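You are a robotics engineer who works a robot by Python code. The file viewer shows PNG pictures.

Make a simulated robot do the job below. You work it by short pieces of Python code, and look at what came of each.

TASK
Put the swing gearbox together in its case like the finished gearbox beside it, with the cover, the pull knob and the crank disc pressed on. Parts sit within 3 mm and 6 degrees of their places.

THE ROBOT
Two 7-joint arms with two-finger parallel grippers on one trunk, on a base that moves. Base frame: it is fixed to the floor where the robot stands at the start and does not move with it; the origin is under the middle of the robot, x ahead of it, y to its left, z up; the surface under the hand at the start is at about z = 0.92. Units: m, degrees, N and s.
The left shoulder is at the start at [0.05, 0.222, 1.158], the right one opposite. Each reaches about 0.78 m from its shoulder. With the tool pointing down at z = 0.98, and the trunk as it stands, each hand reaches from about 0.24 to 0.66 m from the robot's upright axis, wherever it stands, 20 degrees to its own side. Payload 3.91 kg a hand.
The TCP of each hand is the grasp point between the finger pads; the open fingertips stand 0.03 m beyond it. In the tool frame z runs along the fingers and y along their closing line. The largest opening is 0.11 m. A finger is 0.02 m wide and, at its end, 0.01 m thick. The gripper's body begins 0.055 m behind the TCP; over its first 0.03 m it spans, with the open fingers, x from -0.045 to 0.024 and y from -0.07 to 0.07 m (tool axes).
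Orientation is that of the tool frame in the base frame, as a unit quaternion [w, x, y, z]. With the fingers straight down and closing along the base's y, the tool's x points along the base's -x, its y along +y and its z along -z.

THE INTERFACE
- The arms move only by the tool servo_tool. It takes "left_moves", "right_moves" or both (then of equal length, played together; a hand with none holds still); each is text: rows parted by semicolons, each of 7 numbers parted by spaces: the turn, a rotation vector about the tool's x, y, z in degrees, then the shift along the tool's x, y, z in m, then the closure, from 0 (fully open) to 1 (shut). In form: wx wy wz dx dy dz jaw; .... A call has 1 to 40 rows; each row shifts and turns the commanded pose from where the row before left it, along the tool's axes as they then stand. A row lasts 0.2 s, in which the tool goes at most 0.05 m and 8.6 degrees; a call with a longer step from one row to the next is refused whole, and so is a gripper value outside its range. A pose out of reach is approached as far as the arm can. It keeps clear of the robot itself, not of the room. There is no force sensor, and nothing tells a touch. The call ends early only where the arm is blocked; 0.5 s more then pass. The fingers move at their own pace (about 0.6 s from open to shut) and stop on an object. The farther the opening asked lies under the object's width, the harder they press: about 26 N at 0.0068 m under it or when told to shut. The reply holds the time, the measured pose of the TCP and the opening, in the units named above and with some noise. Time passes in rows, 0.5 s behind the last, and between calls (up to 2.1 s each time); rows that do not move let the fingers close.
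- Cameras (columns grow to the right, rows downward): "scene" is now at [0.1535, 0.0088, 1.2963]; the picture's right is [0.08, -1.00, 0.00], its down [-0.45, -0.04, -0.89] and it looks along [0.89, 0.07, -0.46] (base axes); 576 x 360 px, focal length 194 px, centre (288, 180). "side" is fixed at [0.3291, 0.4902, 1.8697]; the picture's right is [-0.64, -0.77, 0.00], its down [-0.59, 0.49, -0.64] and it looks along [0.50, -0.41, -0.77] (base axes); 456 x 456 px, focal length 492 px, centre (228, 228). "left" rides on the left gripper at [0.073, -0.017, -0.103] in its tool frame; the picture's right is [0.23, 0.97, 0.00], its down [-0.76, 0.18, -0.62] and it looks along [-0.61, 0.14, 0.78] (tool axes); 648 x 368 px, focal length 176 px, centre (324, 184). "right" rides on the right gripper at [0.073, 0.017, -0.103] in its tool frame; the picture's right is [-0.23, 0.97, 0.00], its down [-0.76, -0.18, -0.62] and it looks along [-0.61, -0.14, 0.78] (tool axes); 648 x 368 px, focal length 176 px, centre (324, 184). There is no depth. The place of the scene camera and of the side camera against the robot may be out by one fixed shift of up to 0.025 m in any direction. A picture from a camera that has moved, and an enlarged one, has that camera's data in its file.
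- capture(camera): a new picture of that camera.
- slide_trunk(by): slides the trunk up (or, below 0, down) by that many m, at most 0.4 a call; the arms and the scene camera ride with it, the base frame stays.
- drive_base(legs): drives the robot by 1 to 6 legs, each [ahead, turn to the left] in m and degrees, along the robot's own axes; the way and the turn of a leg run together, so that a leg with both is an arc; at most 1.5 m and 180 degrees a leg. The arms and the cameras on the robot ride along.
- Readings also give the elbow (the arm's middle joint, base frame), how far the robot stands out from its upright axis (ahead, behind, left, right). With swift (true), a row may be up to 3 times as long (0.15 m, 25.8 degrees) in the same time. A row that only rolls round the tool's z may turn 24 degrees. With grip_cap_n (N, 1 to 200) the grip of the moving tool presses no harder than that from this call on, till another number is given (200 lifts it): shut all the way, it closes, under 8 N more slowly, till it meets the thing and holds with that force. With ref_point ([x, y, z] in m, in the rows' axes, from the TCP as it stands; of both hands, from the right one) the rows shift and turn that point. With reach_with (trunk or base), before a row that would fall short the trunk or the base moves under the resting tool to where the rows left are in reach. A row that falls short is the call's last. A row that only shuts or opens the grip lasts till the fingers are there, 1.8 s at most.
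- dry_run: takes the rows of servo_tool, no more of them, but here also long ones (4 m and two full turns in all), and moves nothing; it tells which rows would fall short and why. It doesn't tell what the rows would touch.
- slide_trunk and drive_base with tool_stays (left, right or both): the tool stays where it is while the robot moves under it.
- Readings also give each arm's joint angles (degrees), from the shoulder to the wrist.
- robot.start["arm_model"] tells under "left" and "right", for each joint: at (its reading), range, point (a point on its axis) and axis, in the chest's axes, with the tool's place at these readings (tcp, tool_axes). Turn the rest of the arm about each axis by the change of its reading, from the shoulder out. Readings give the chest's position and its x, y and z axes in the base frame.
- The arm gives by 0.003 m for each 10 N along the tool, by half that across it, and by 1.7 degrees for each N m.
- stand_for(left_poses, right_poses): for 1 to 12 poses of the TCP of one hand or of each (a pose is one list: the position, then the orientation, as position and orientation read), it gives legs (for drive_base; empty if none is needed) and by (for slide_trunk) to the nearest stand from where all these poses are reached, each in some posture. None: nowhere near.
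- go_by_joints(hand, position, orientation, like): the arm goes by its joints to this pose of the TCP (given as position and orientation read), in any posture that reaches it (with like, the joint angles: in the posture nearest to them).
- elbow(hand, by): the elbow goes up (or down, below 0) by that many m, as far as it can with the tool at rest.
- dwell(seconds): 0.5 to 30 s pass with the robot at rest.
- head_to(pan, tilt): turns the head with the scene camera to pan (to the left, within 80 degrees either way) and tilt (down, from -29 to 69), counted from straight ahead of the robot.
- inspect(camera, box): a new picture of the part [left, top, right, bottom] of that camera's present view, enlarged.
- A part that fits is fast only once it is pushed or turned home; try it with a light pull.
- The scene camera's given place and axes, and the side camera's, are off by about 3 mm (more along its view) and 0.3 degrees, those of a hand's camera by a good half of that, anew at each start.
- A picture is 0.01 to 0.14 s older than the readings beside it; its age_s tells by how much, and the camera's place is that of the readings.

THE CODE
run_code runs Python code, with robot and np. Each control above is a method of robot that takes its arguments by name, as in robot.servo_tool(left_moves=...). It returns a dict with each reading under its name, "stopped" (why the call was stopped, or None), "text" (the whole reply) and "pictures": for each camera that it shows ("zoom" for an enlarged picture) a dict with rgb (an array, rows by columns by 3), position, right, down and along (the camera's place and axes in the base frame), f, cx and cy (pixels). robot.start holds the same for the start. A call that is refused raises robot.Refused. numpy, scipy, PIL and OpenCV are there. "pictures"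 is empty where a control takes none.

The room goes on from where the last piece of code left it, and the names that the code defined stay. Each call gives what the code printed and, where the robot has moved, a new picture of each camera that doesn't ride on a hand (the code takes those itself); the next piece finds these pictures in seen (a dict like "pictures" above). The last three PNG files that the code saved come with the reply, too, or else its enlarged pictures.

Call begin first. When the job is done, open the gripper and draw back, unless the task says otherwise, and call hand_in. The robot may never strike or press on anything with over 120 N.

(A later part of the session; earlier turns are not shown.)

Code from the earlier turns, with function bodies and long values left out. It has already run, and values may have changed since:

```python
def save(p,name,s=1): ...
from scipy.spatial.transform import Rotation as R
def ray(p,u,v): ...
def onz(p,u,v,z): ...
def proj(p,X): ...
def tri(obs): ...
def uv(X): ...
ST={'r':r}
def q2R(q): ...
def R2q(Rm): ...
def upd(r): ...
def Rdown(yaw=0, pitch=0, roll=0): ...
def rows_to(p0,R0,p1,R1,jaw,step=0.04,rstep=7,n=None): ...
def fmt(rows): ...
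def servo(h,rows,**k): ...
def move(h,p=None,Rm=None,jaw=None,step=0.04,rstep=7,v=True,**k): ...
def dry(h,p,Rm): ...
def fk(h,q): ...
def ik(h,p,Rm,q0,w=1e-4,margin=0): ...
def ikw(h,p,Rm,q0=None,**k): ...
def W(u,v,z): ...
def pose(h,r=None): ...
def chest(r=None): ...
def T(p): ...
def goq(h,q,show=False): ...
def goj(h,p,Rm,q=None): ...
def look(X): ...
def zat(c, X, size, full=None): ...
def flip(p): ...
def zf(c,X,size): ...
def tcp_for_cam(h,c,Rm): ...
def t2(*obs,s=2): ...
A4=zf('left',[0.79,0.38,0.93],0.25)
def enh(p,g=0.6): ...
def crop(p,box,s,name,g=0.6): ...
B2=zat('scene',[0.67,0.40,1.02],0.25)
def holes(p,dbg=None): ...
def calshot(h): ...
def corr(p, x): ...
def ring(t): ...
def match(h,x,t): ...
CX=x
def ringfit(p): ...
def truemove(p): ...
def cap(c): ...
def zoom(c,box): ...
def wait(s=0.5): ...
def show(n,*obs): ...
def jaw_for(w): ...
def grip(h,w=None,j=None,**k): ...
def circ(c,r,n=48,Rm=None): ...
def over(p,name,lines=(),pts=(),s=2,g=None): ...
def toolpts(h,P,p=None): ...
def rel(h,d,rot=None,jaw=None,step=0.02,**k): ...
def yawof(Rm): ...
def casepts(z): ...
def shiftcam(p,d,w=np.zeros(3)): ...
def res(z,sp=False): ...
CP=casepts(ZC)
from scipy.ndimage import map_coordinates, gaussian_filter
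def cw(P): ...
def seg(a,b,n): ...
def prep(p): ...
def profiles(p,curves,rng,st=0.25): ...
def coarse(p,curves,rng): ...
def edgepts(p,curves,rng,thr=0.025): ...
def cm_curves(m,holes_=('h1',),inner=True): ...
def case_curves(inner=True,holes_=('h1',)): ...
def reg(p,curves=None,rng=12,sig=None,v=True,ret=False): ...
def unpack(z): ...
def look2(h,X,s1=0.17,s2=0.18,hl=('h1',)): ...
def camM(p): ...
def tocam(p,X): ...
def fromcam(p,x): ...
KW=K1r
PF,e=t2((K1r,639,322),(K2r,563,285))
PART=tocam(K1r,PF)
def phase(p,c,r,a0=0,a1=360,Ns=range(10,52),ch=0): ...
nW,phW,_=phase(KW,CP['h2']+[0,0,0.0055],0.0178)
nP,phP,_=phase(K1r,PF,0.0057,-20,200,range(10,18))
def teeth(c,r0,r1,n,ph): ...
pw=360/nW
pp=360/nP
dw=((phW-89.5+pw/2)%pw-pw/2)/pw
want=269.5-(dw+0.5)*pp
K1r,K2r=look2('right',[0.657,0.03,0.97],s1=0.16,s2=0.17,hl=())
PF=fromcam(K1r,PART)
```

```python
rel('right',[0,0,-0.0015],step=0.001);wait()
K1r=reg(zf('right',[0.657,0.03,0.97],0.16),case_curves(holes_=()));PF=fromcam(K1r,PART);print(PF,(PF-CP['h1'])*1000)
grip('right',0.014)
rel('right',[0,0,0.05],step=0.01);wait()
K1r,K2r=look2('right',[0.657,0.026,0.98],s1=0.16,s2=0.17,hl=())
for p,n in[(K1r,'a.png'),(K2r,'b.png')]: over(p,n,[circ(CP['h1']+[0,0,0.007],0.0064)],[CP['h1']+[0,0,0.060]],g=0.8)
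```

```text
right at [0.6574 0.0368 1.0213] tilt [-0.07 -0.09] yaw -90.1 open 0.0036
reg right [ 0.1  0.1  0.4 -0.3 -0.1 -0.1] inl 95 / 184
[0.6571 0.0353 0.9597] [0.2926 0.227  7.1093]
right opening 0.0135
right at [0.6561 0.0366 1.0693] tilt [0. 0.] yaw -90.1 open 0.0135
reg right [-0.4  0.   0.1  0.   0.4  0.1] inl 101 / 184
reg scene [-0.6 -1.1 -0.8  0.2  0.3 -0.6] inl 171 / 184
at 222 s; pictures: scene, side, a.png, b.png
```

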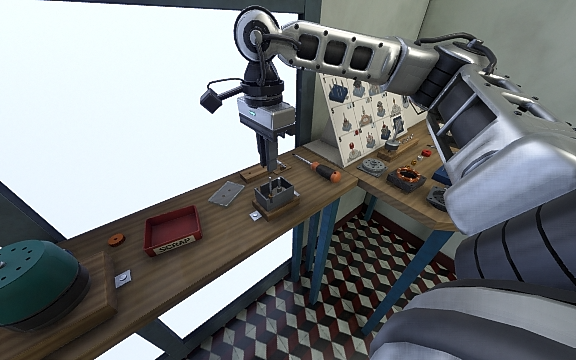

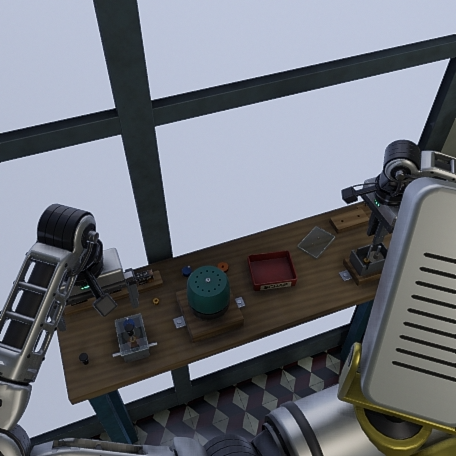

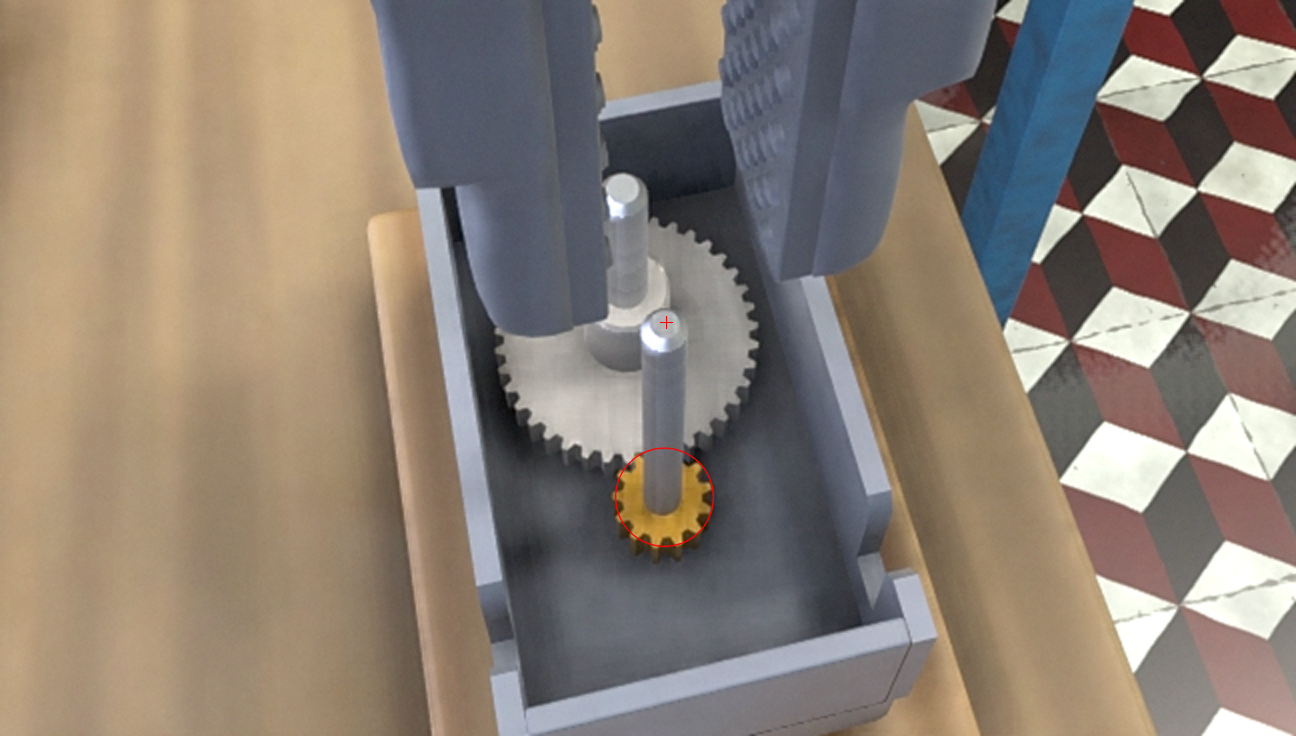

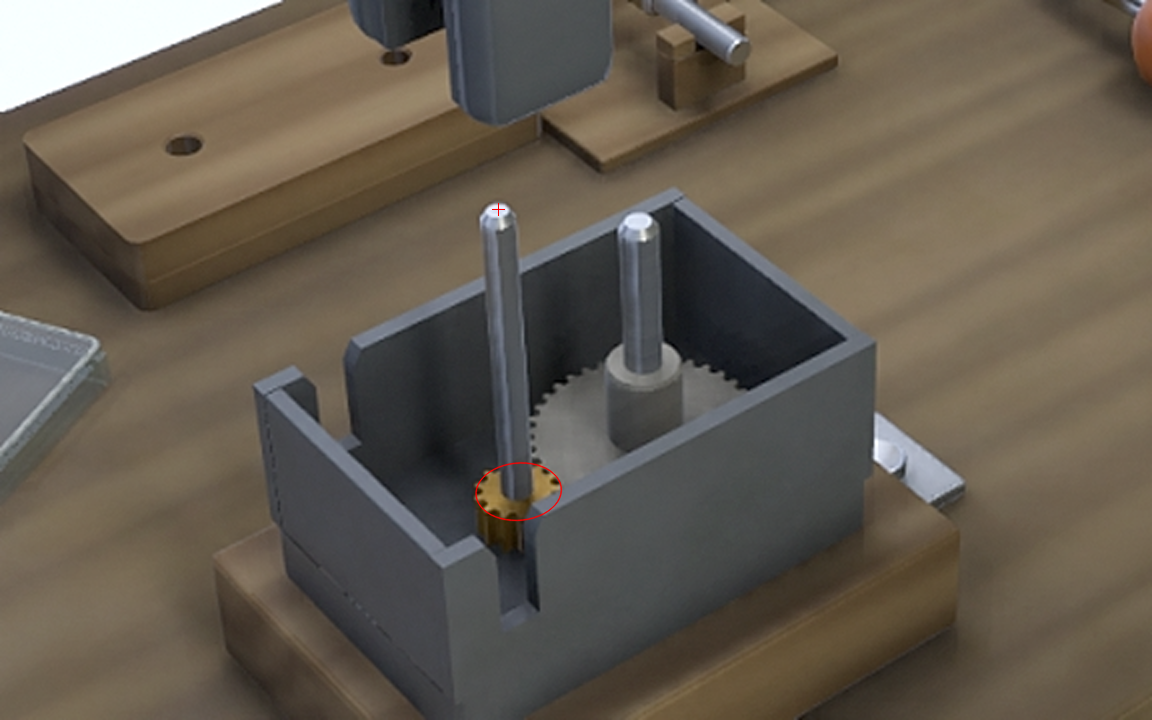

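```python
PTOP=t2((K1r,665,326),(K2r,498,210))[0];print('pinion top',PTOP)
move('right',[0.66,-0.06,1.12],Rdown(-20),jaw=jaw_for(0.04))
move('left',[0.70,0.52,1.14],Rdown(0),jaw=jaw_for(0.04))
move('left',[0.77,0.30,1.12],Rdown(0))
move('left',[0.77,0.28,1.07],Rdown(20));wait()
L1=zf('left',[0.79,0.39,0.93],0.28);save(L1,'a.png',2)
look([0.77,0.33,1.08]);wait()
L1s=zat('scene',[0.76,0.31,1.12],0.4);save(L1s,'b.png',2)
move('left',[0.77,0.30,1.12],Rdown(0))
move('left',[0.77,0.52,1.12],Rdown(0));wait()
L2=zf('left',[0.78,0.44,0.93],0.3);save(L2,'c.png',2)
```

```text
pinion top [0.657  0.0353 1.0124]
right at [ 0.6615 -0.0596  1.1201] err mm [1.5 0.4 0.1] rot err [ 0.11 -0.12 -0.04] open 0.0398
left at [0.6989 0.5209 1.141 ] err mm [-1.1  0.9  1. ] rot err [0.04 0.47 0.08] open 0.0402
left at [0.7688 0.3002 1.1227] err mm [-1.2  0.2  2.7] rot err [-0.06  0.34  0.2 ] open 0.0402
left at [0.7702 0.2796 1.0696] err mm [ 0.2 -0.4 -0.4] rot err [-0.24 -0.69 -0.12] open 0.0402
left at [0.7716 0.3006 1.1195] err mm [ 1.6  0.6 -0.5] rot err [-0.07  0.45 -0.26] open 0.0402
left at [0.7683 0.5206 1.121 ] err mm [-1.7  0.6  1. ] rot err [-0.19 -0.26 -0.14] open 0.0402
at 235 s; pictures: scene, side, a.png, b.png, c.png
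```

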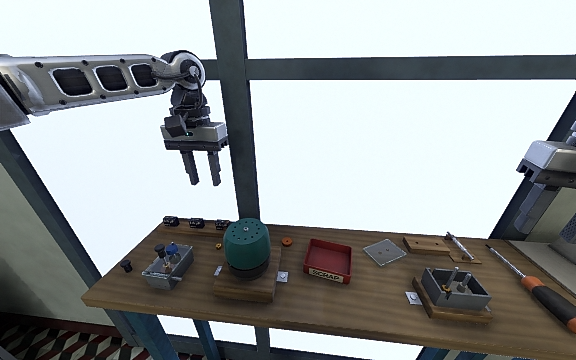

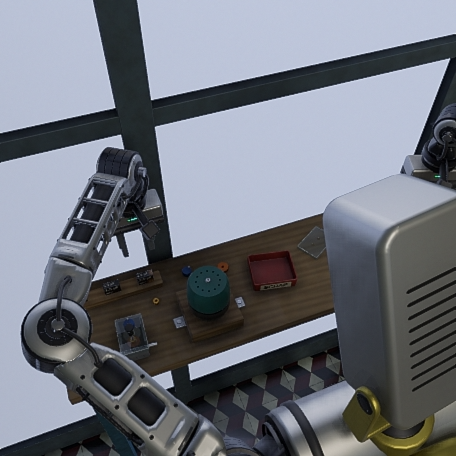

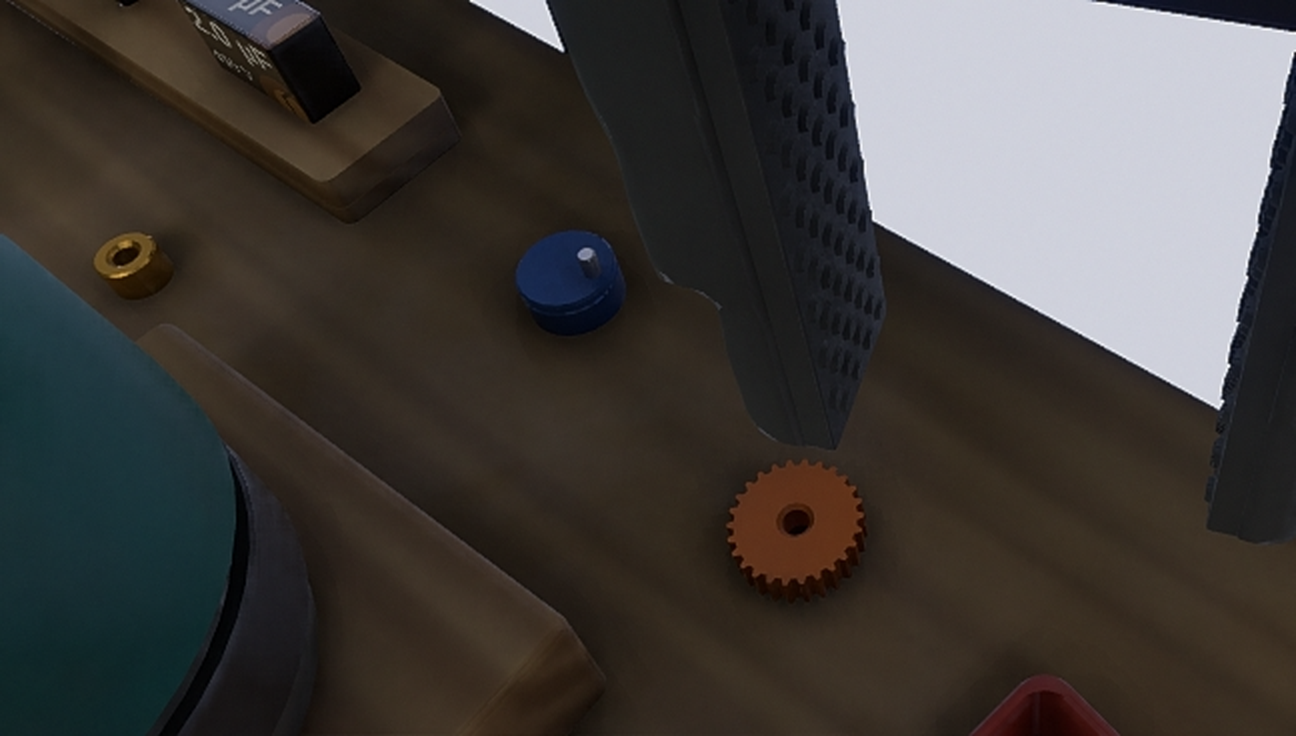

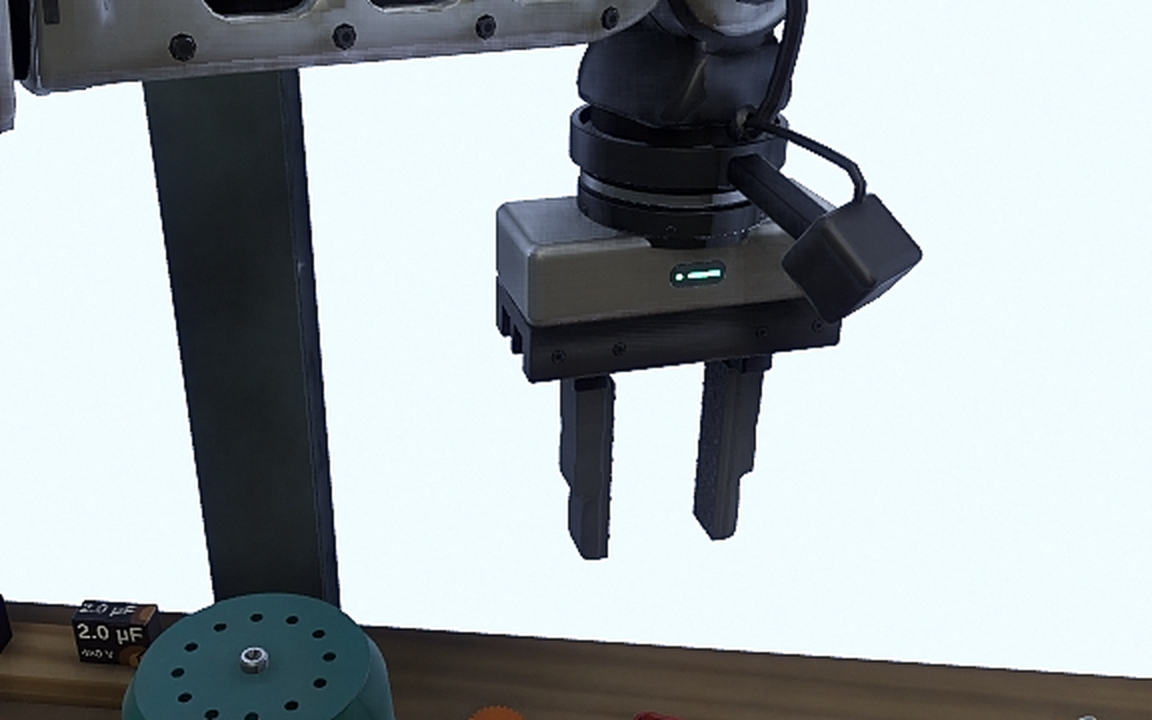

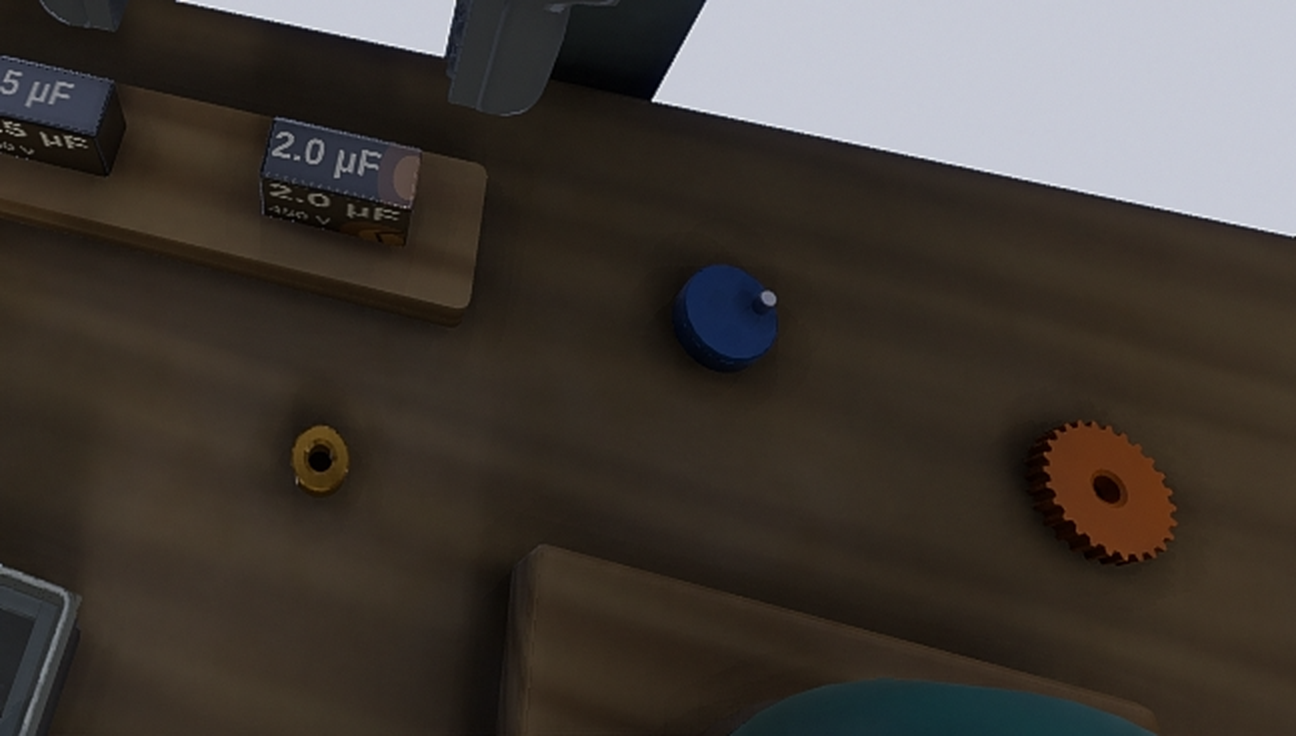

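```python
B2c=corr(B2,CX['scene']);A4c=flip(corr(flip(A4),CX['left']))
OR=show('orange',(L1,795,520),(L2,1109,488),(A4c,843,486))
BL=show('blue',(L1,566,268),(L2,730,314),(A4c,443,283))
BP=show('pin',(L1,586,255),(L2,768,298),(A4c,476,264))
BU=show('bush',(L1,124,254),(L2,320,457))
show('block corner',(L1,563,617),(L2,1145,707))
def box(c,hw,Rm=None):
    s=np.array([[-1,-1,-1],[1,-1,-1],[1,1,-1],[-1,1,-1],[-1,-1,-1],[-1,-1,1],[1,-1,1],[1,-1,-1],[1,-1,1],[1,1,1],[1,1,-1],[1,1,1],[-1,1,1],[-1,1,-1],[-1,1,1],[-1,-1,1]])*hw
    return np.array(c)+(s if Rm is None else Rm.apply(s))
RCL=R.from_matrix(np.array([[0.226,0.974,0],[-0.761,0.177,-0.624],[-0.608,0.141,0.781]]).T)
camc=np.array([0.073,-0.017,-0.103])+RCL.apply([0,0,-0.013])
over(L1s,'a.png',[toolpts('left',box([0,0,-0.0825],[0.024,0.06,0.0275]),L1s),toolpts('left',box(camc,[0.016,0.016,0.013],RCL),L1s),toolpts('left',circ([0,0,-0.14],0.04),L1s)])
over(B2c,'b.png',[circ([.680,.408,1.045],0.037),circ([.680,.408,1.03],0.042),circ([.680,.408,1.0],0.044),circ([.680,.408,0.98],0.044)])
F3=zat('scene',[0.86,0.44,1.28],0.3);save(F3,'c.png',2)
```

```text
orange [0.7778 0.341  0.9303] [[-6.0, 8.0], [-1.0, -6.0], [3.0, -4.0]]
blue [0.7969 0.4222 0.9326] [[-7.0, 7.0], [0.0, -7.0], [3.0, -3.0]]
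pin [0.7995 0.4157 0.9399] [[-6.0, 6.0], [-1.0, -5.0], [3.0, -3.0]]
bush [0.7467 0.5109 0.9315] [[-5.0, 5.0], [1.0, -7.0]]
block corner [0.7362 0.3539 0.9525] [[-6.0, 8.0], [-1.0, -11.0]]
at 235 s; pictures: a.png, b.png, c.png
```

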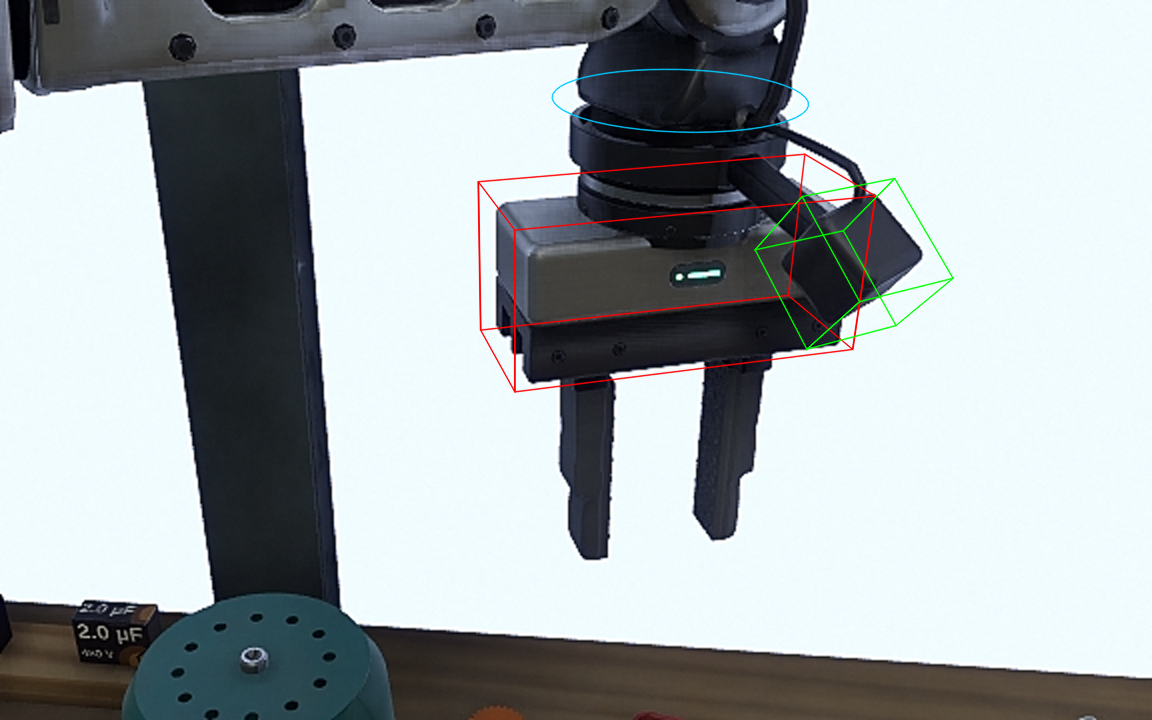

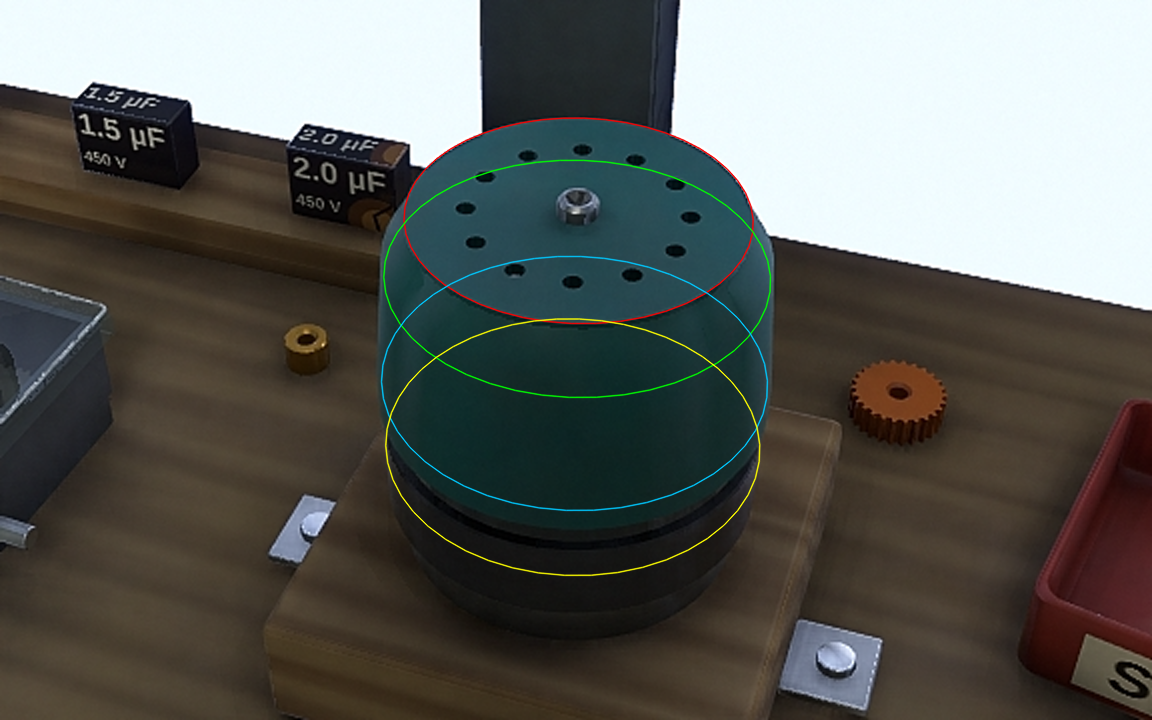

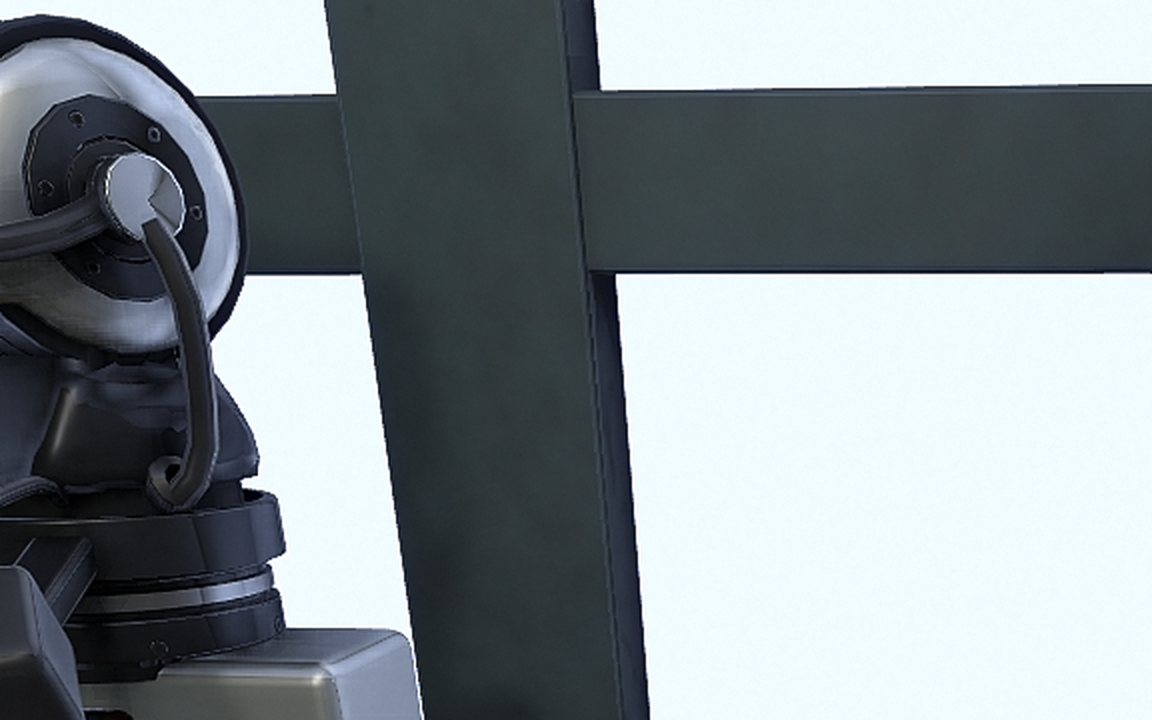

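```python
move('left',[0.63,0.48,1.16],Rdown(0))
move('right',[0.62,0.04,1.15],Rdown(0))
r=upd(robot.drive_base(legs=[[0,-68],[0.09,0],[0,68]]));print(r['robot x, y, heading'],chest()[0])
look([0.657,0.02,0.97]);wait()
K2=zat('scene',[0.657,0.026,0.98],0.17);K2r=reg(K2,case_curves(holes_=()),rng=20);over(K2r,'a.png',case_curves(holes_=()),[PTOP])
for p,y in [([0.657,0.035,1.05],45),([0.657,0.011,1.02],45),([0.657,0.035,1.02],-60),([0.657,0.035,1.08],0),([0.778,0.341,0.952],15),([0.747,0.511,0.952],-20),([0.67,0.68,0.96],0),([0.797,0.422,0.952],30)]:
    q,e=ikw('left',p,Rdown(y),q0=[105,35,-90,80,-75,95,-100]);print(p,y,q.round(0),round(e,3))
```

```text
left at [0.632  0.4774 1.1604] err mm [ 2.  -2.6  0.4] rot err [ 0.04 -0.23  0.44] open 0.0402
right at [0.6195 0.0397 1.1482] err mm [-0.5 -0.3 -1.8] rot err [-0.26  0.19 -0.03] open 0.0398
[0.3336, 0.1013, -18.4] [0.2836 0.2006 1.157 ]
reg scene [-0.6 -1.  -0.9  0.2  0.3 -0.6] inl 169 / 184
[0.657, 0.035, 1.05] 45 [106. -17. -92.  66. -73.  90. -52.] 0.0
[0.657, 0.011, 1.02] 45 [102. -22. -94.  60. -76.  88. -53.] 0.0
[0.657, 0.035, 1.02] -60 [  99.  -17.  -90.   68.  -81.   91. -156.] 0.0
[0.657, 0.035, 1.08] 0 [108. -17. -88.  64. -74.  95. -98.] 0.0
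[0.778, 0.341, 0.952] 15 [  94.   32.  -98.   87.  -87.   84. -110.] 0.0
[0.747, 0.511, 0.952] -20 [  95.   58.  -99.   96.  -88.   85. -163.] 0.0
[0.67, 0.68, 0.96] 0 [  97.   84.  -99.   95.  -89.   88. -169.] 0.0
[0.797, 0.422, 0.952] 30 [  94.   40.  -98.   83.  -86.   84. -107.] 0.0
at 246 s; pictures: scene, side, a.png
```

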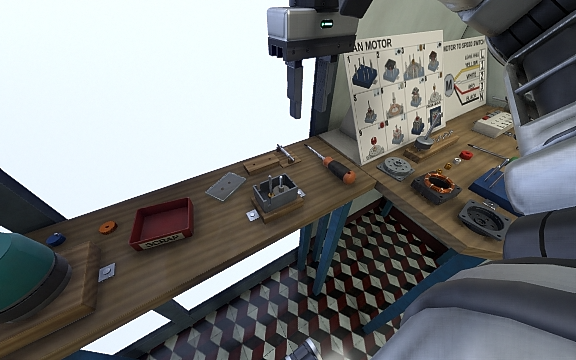

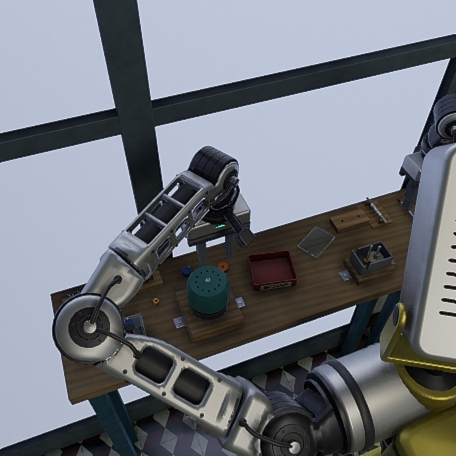

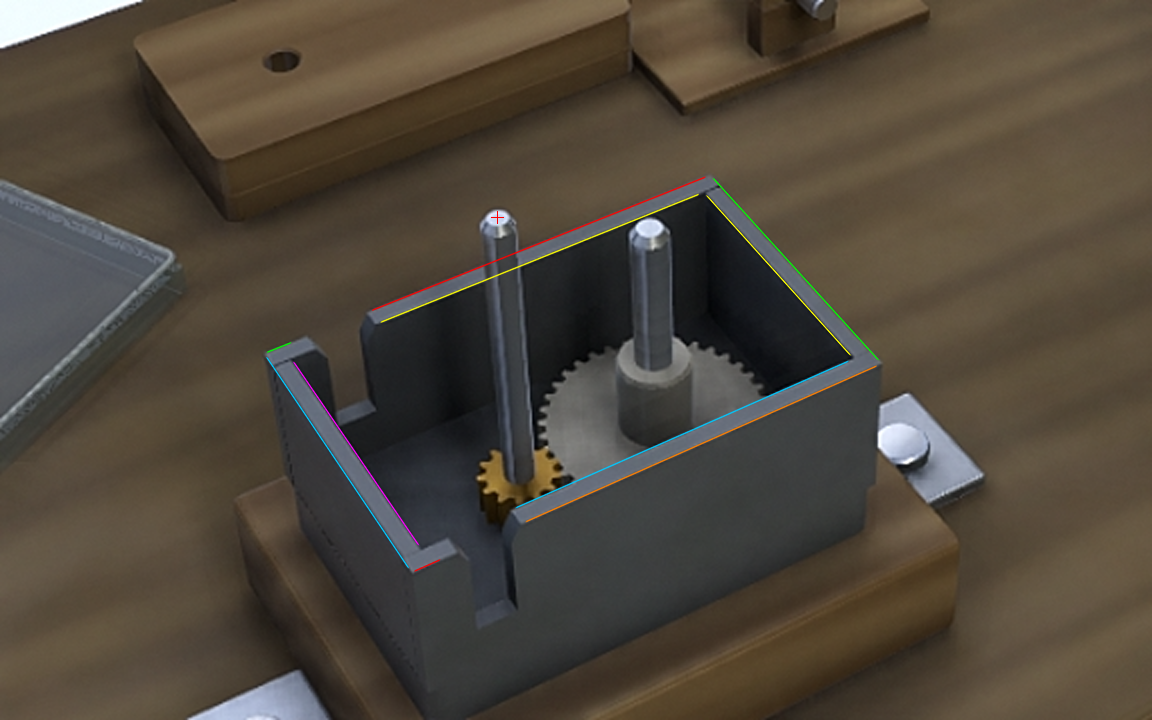

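```python
r=upd(robot.drive_base(legs=[[0,-12]]));print(r['robot x, y, heading'],chest()[0])
move('right',[0.55,-0.17,1.14],Rdown(-20))
move('left',[0.765,0.33,1.12],Rdown(15),jaw=jaw_for(0.042))
move('left',[0.777,0.341,1.01],Rdown(15),step=0.02);wait()
look([0.778,0.341,0.95]);wait()
L1=zf('left',OR,0.14);over(L1,'a.png',[circ(OR,0.0133),toolpts('left',[[0,0,0.03],[0,0,0.08]],L1)],[OR],g=0.8)
L1s=zat('scene',OR+[0,0,0.06],0.3);over(L1s,'b.png',[circ(OR,0.0133),toolpts('left',[[0,0,0.03],[0,0,0.08]],L1)],[OR])
print(ST['r']['left_joint angles'],ST['r']['right_joint angles'])
```

```text
[0.33, 0.1045, -30.6] [0.2836 0.2007 1.157 ]
right at [ 0.5494 -0.1697  1.1399] err mm [-0.6  0.3 -0.1] rot err [ 0.34 -0.23 -0.14] open 0.0398
left at [0.7652 0.3271 1.1221] err mm [ 0.2 -2.9  2.1] rot err [-0.13  0.44  0.18] open 0.0423
left at [0.7798 0.3409 1.0095] err mm [ 2.8 -0.1 -0.5] rot err [-0.04 -0.25  0.06] open 0.0423
[114.5, 49.1, -114.9, 100.4, -75.7, 81.4, -106.2] [116.3, 70.9, -84.4, 115.7, -67.5, 112.7, -122.0]
at 254 s; pictures: scene, side, a.png, b.png
```

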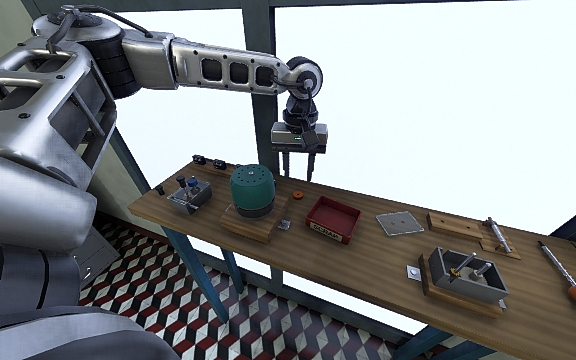

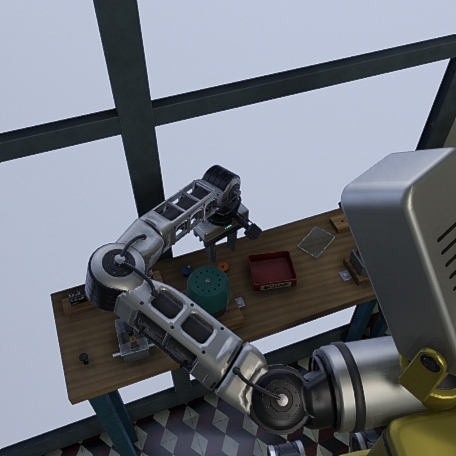

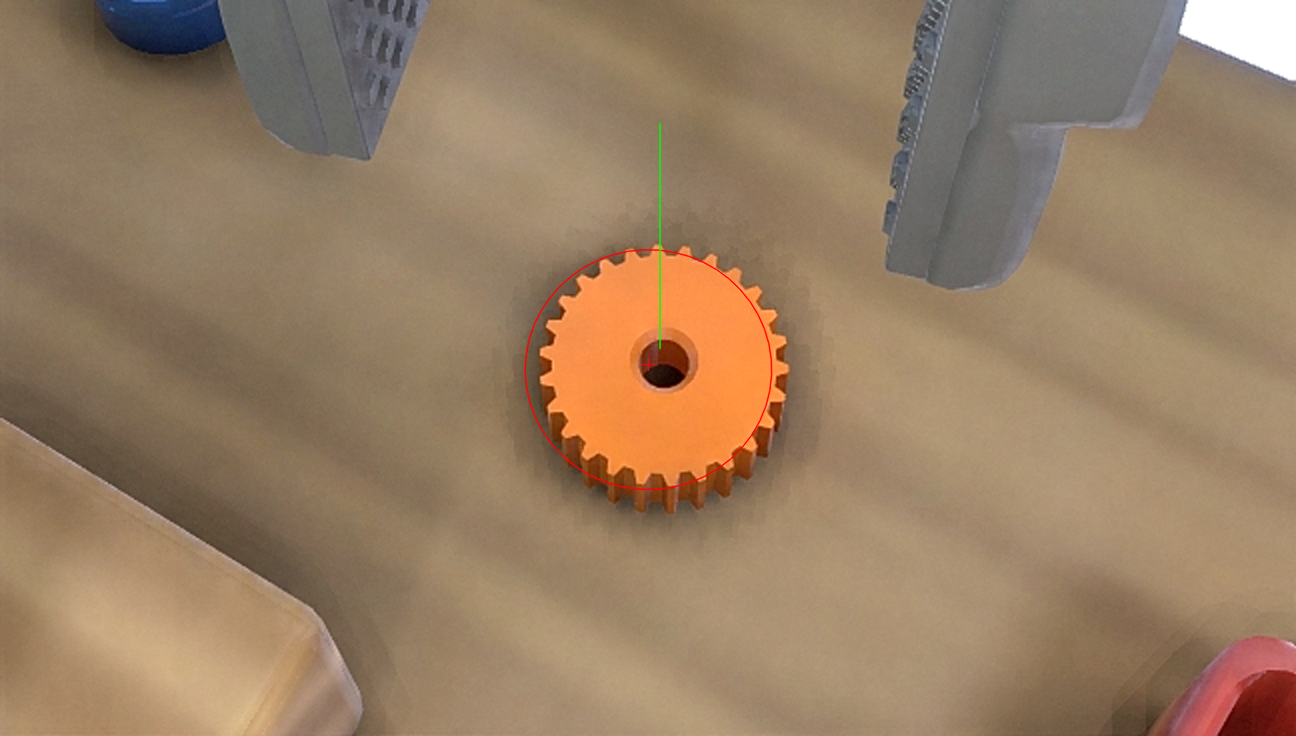

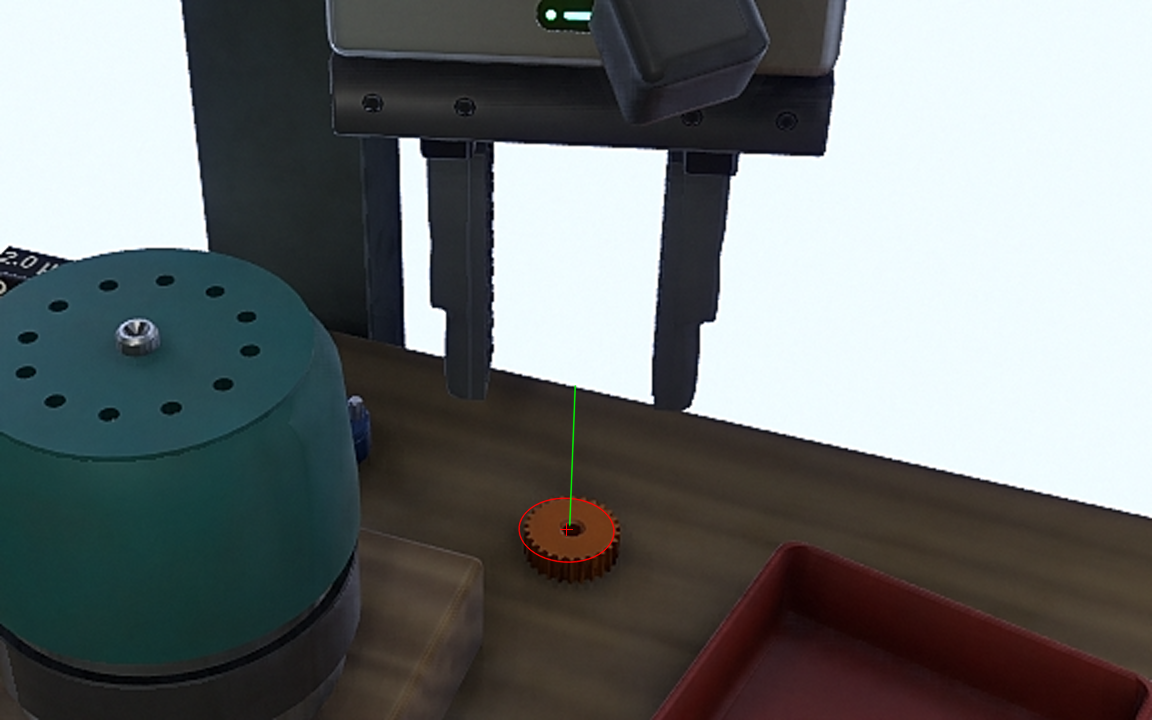

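```python
OR=onz(L1,664/2,359/2,0.930);print(OR,t2((L1,664,359),(L1s,572,528)))
p=pose('left')[0]
rel('left',[OR[0]-p[0]-0.0005,OR[1]-p[1],0.9545-p[2]],step=0.01);wait()
L1=zf('left',OR,0.12);save(enh(L1,.8),'a.png',2)
L1s=zat('scene',OR+[0,0,0.01],0.13);save(enh(L1s,.6),'b.png',2)
```

```text
[0.7793 0.3398 0.93  ] (array([0.7792, 0.3398, 0.9301]), [[np.float64(0.0), np.float64(-0.0)], [np.float64(-0.0), np.float64(-0.0)]])
left at [0.7776 0.3418 0.9547] tilt [0.47 0.02] yaw 15.1 open 0.0423
at 256 s; pictures: scene, side, a.png, b.png
```

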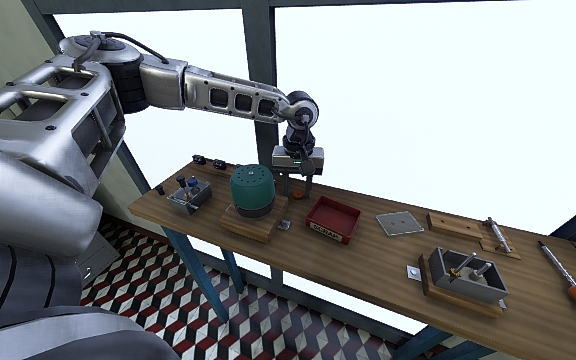

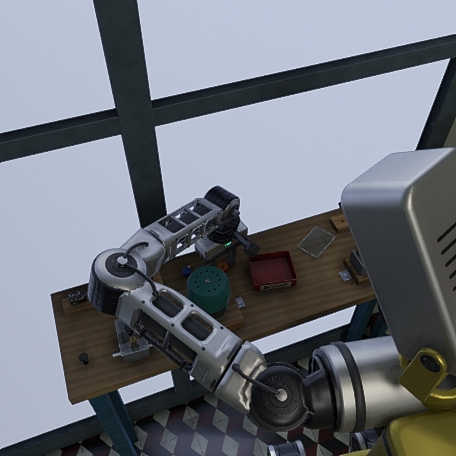

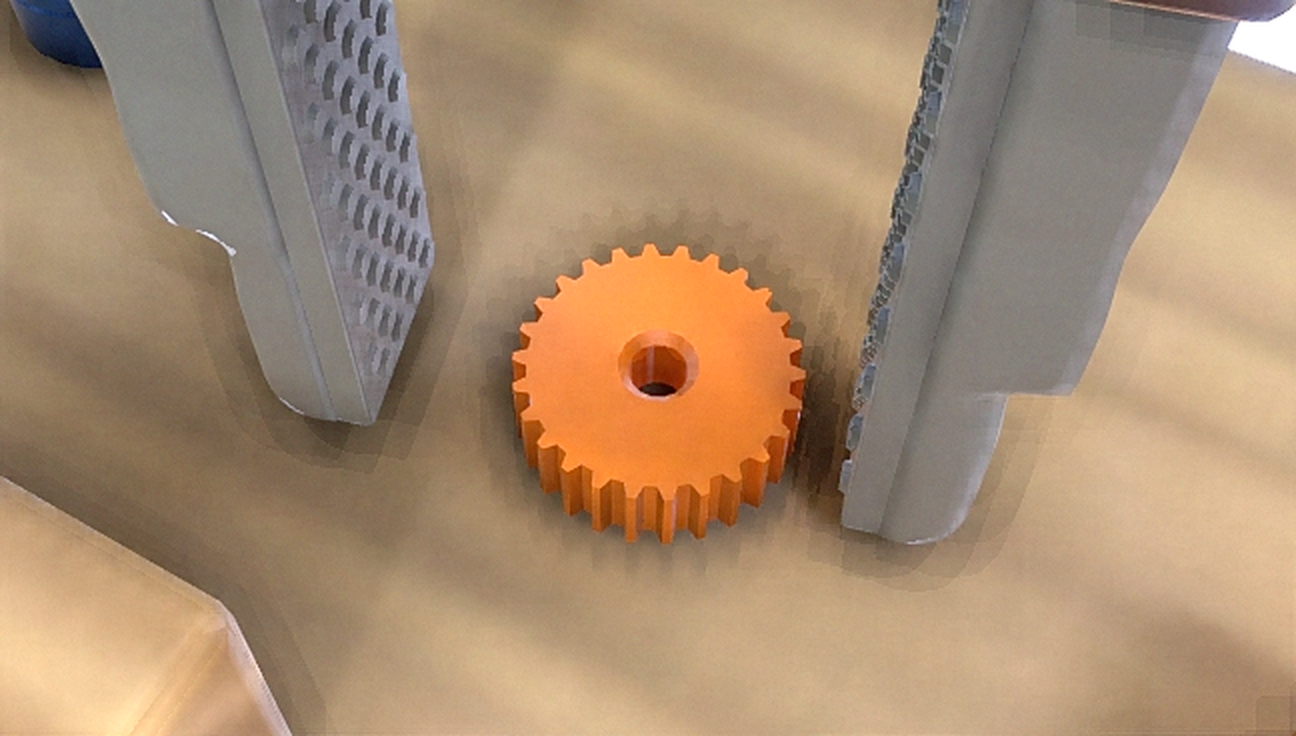

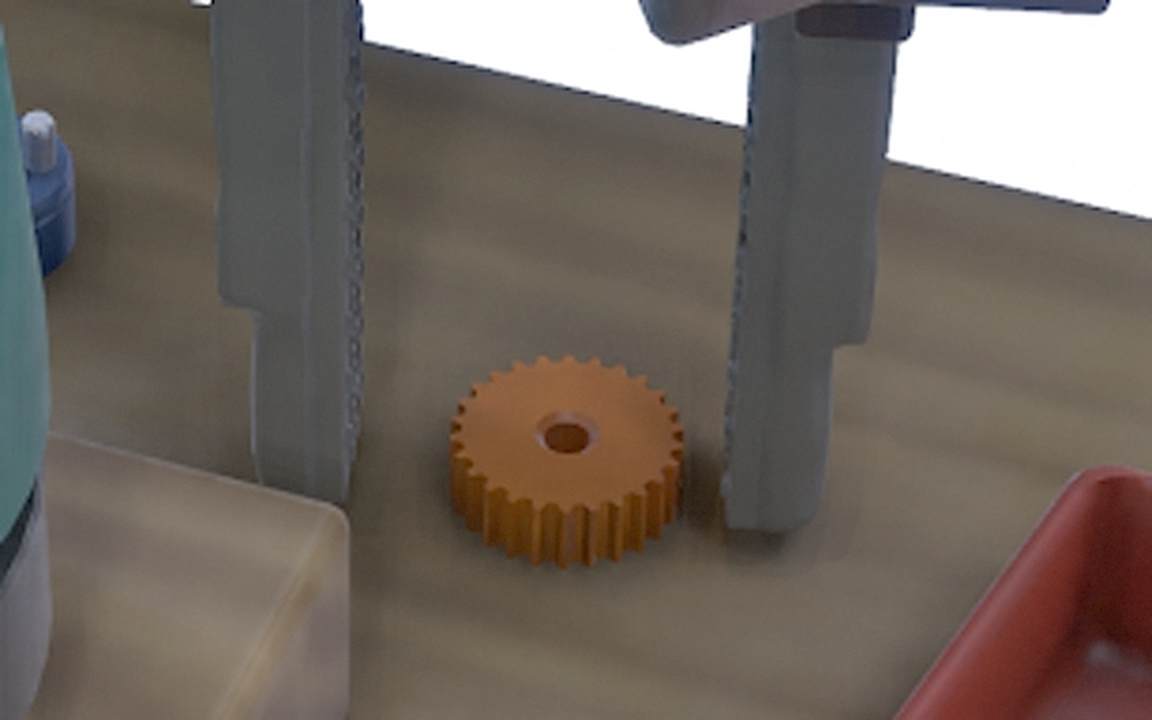

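```python
ft=show('fingertip R near',(L1,843,526),(L1s,727,527))
oc=show('wheel centre',(L1,658,365),(L1s,567,432))
a,b=L1['r']['left'];print('tip in tool',b.inv().apply(ft-a),'wheel in tool',b.inv().apply(oc-a))
print('left near',b.inv().apply(onz(L1,374/2,423/2,ft[2])-a),'left far',b.inv().apply(onz(L1,434/2,265/2,ft[2])-a))
over(L1s,'a.png',[circ(oc,0.0133),circ(oc-[0,0,0.008],0.0133),circ(oc-[0,0,0.009],0.0133)],g=0.6)
```

```text
fingertip R near [0.7747 0.3187 0.9261] [[-4.0, -1.0], [3.0, -0.0]]
wheel centre [0.7801 0.3398 0.9293] [[-3.0, -1.0], [2.0, 1.0]]
tip in tool [ 0.0088 -0.0217  0.0286] wheel in tool [-0.0019 -0.0027  0.0255]
left near [0.008  0.0218 0.0287] left far [-0.0101  0.0215  0.0288]
at 256 s; pictures: a.png
```

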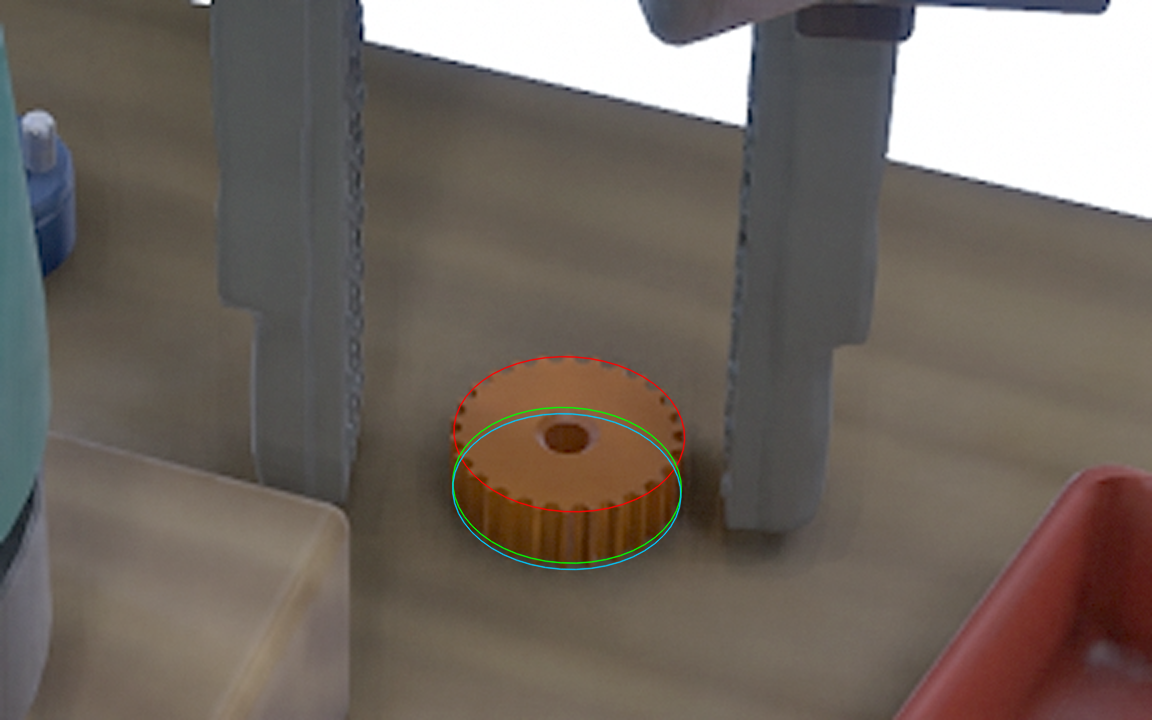

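```python
a,b=pose('left')
rel('left',b.apply([-0.001,-0.0026,0])+[0,0,-0.0037],step=0.003);wait()
grip('left',0.031);grip('left',j=1.0,grip_cap_n=20);wait()
L1=zf('left',OR,0.12);save(enh(L1,.8),'a.png',2)
rel('left',[0,0,0.04],step=0.01);wait()
L1s=zat('scene',toolpts('left',[0,0,0.03]),0.13);save(enh(L1s,.6),'b.png',2)
L2=zf('left',toolpts('left',[0,0,0.024]),0.12);save(enh(L2,.8),'c.png',2)
```

```text
left at [0.7787 0.3401 0.9506] tilt [0.3  0.21] yaw 15.1 open 0.0424
left opening 0.0312
left opening 0.0237
left at [0.7792 0.3408 0.9905] tilt [0.33 0.1 ] yaw 15.1 open 0.0243
at 261 s; pictures: scene, side, a.png, b.png, c.png
```

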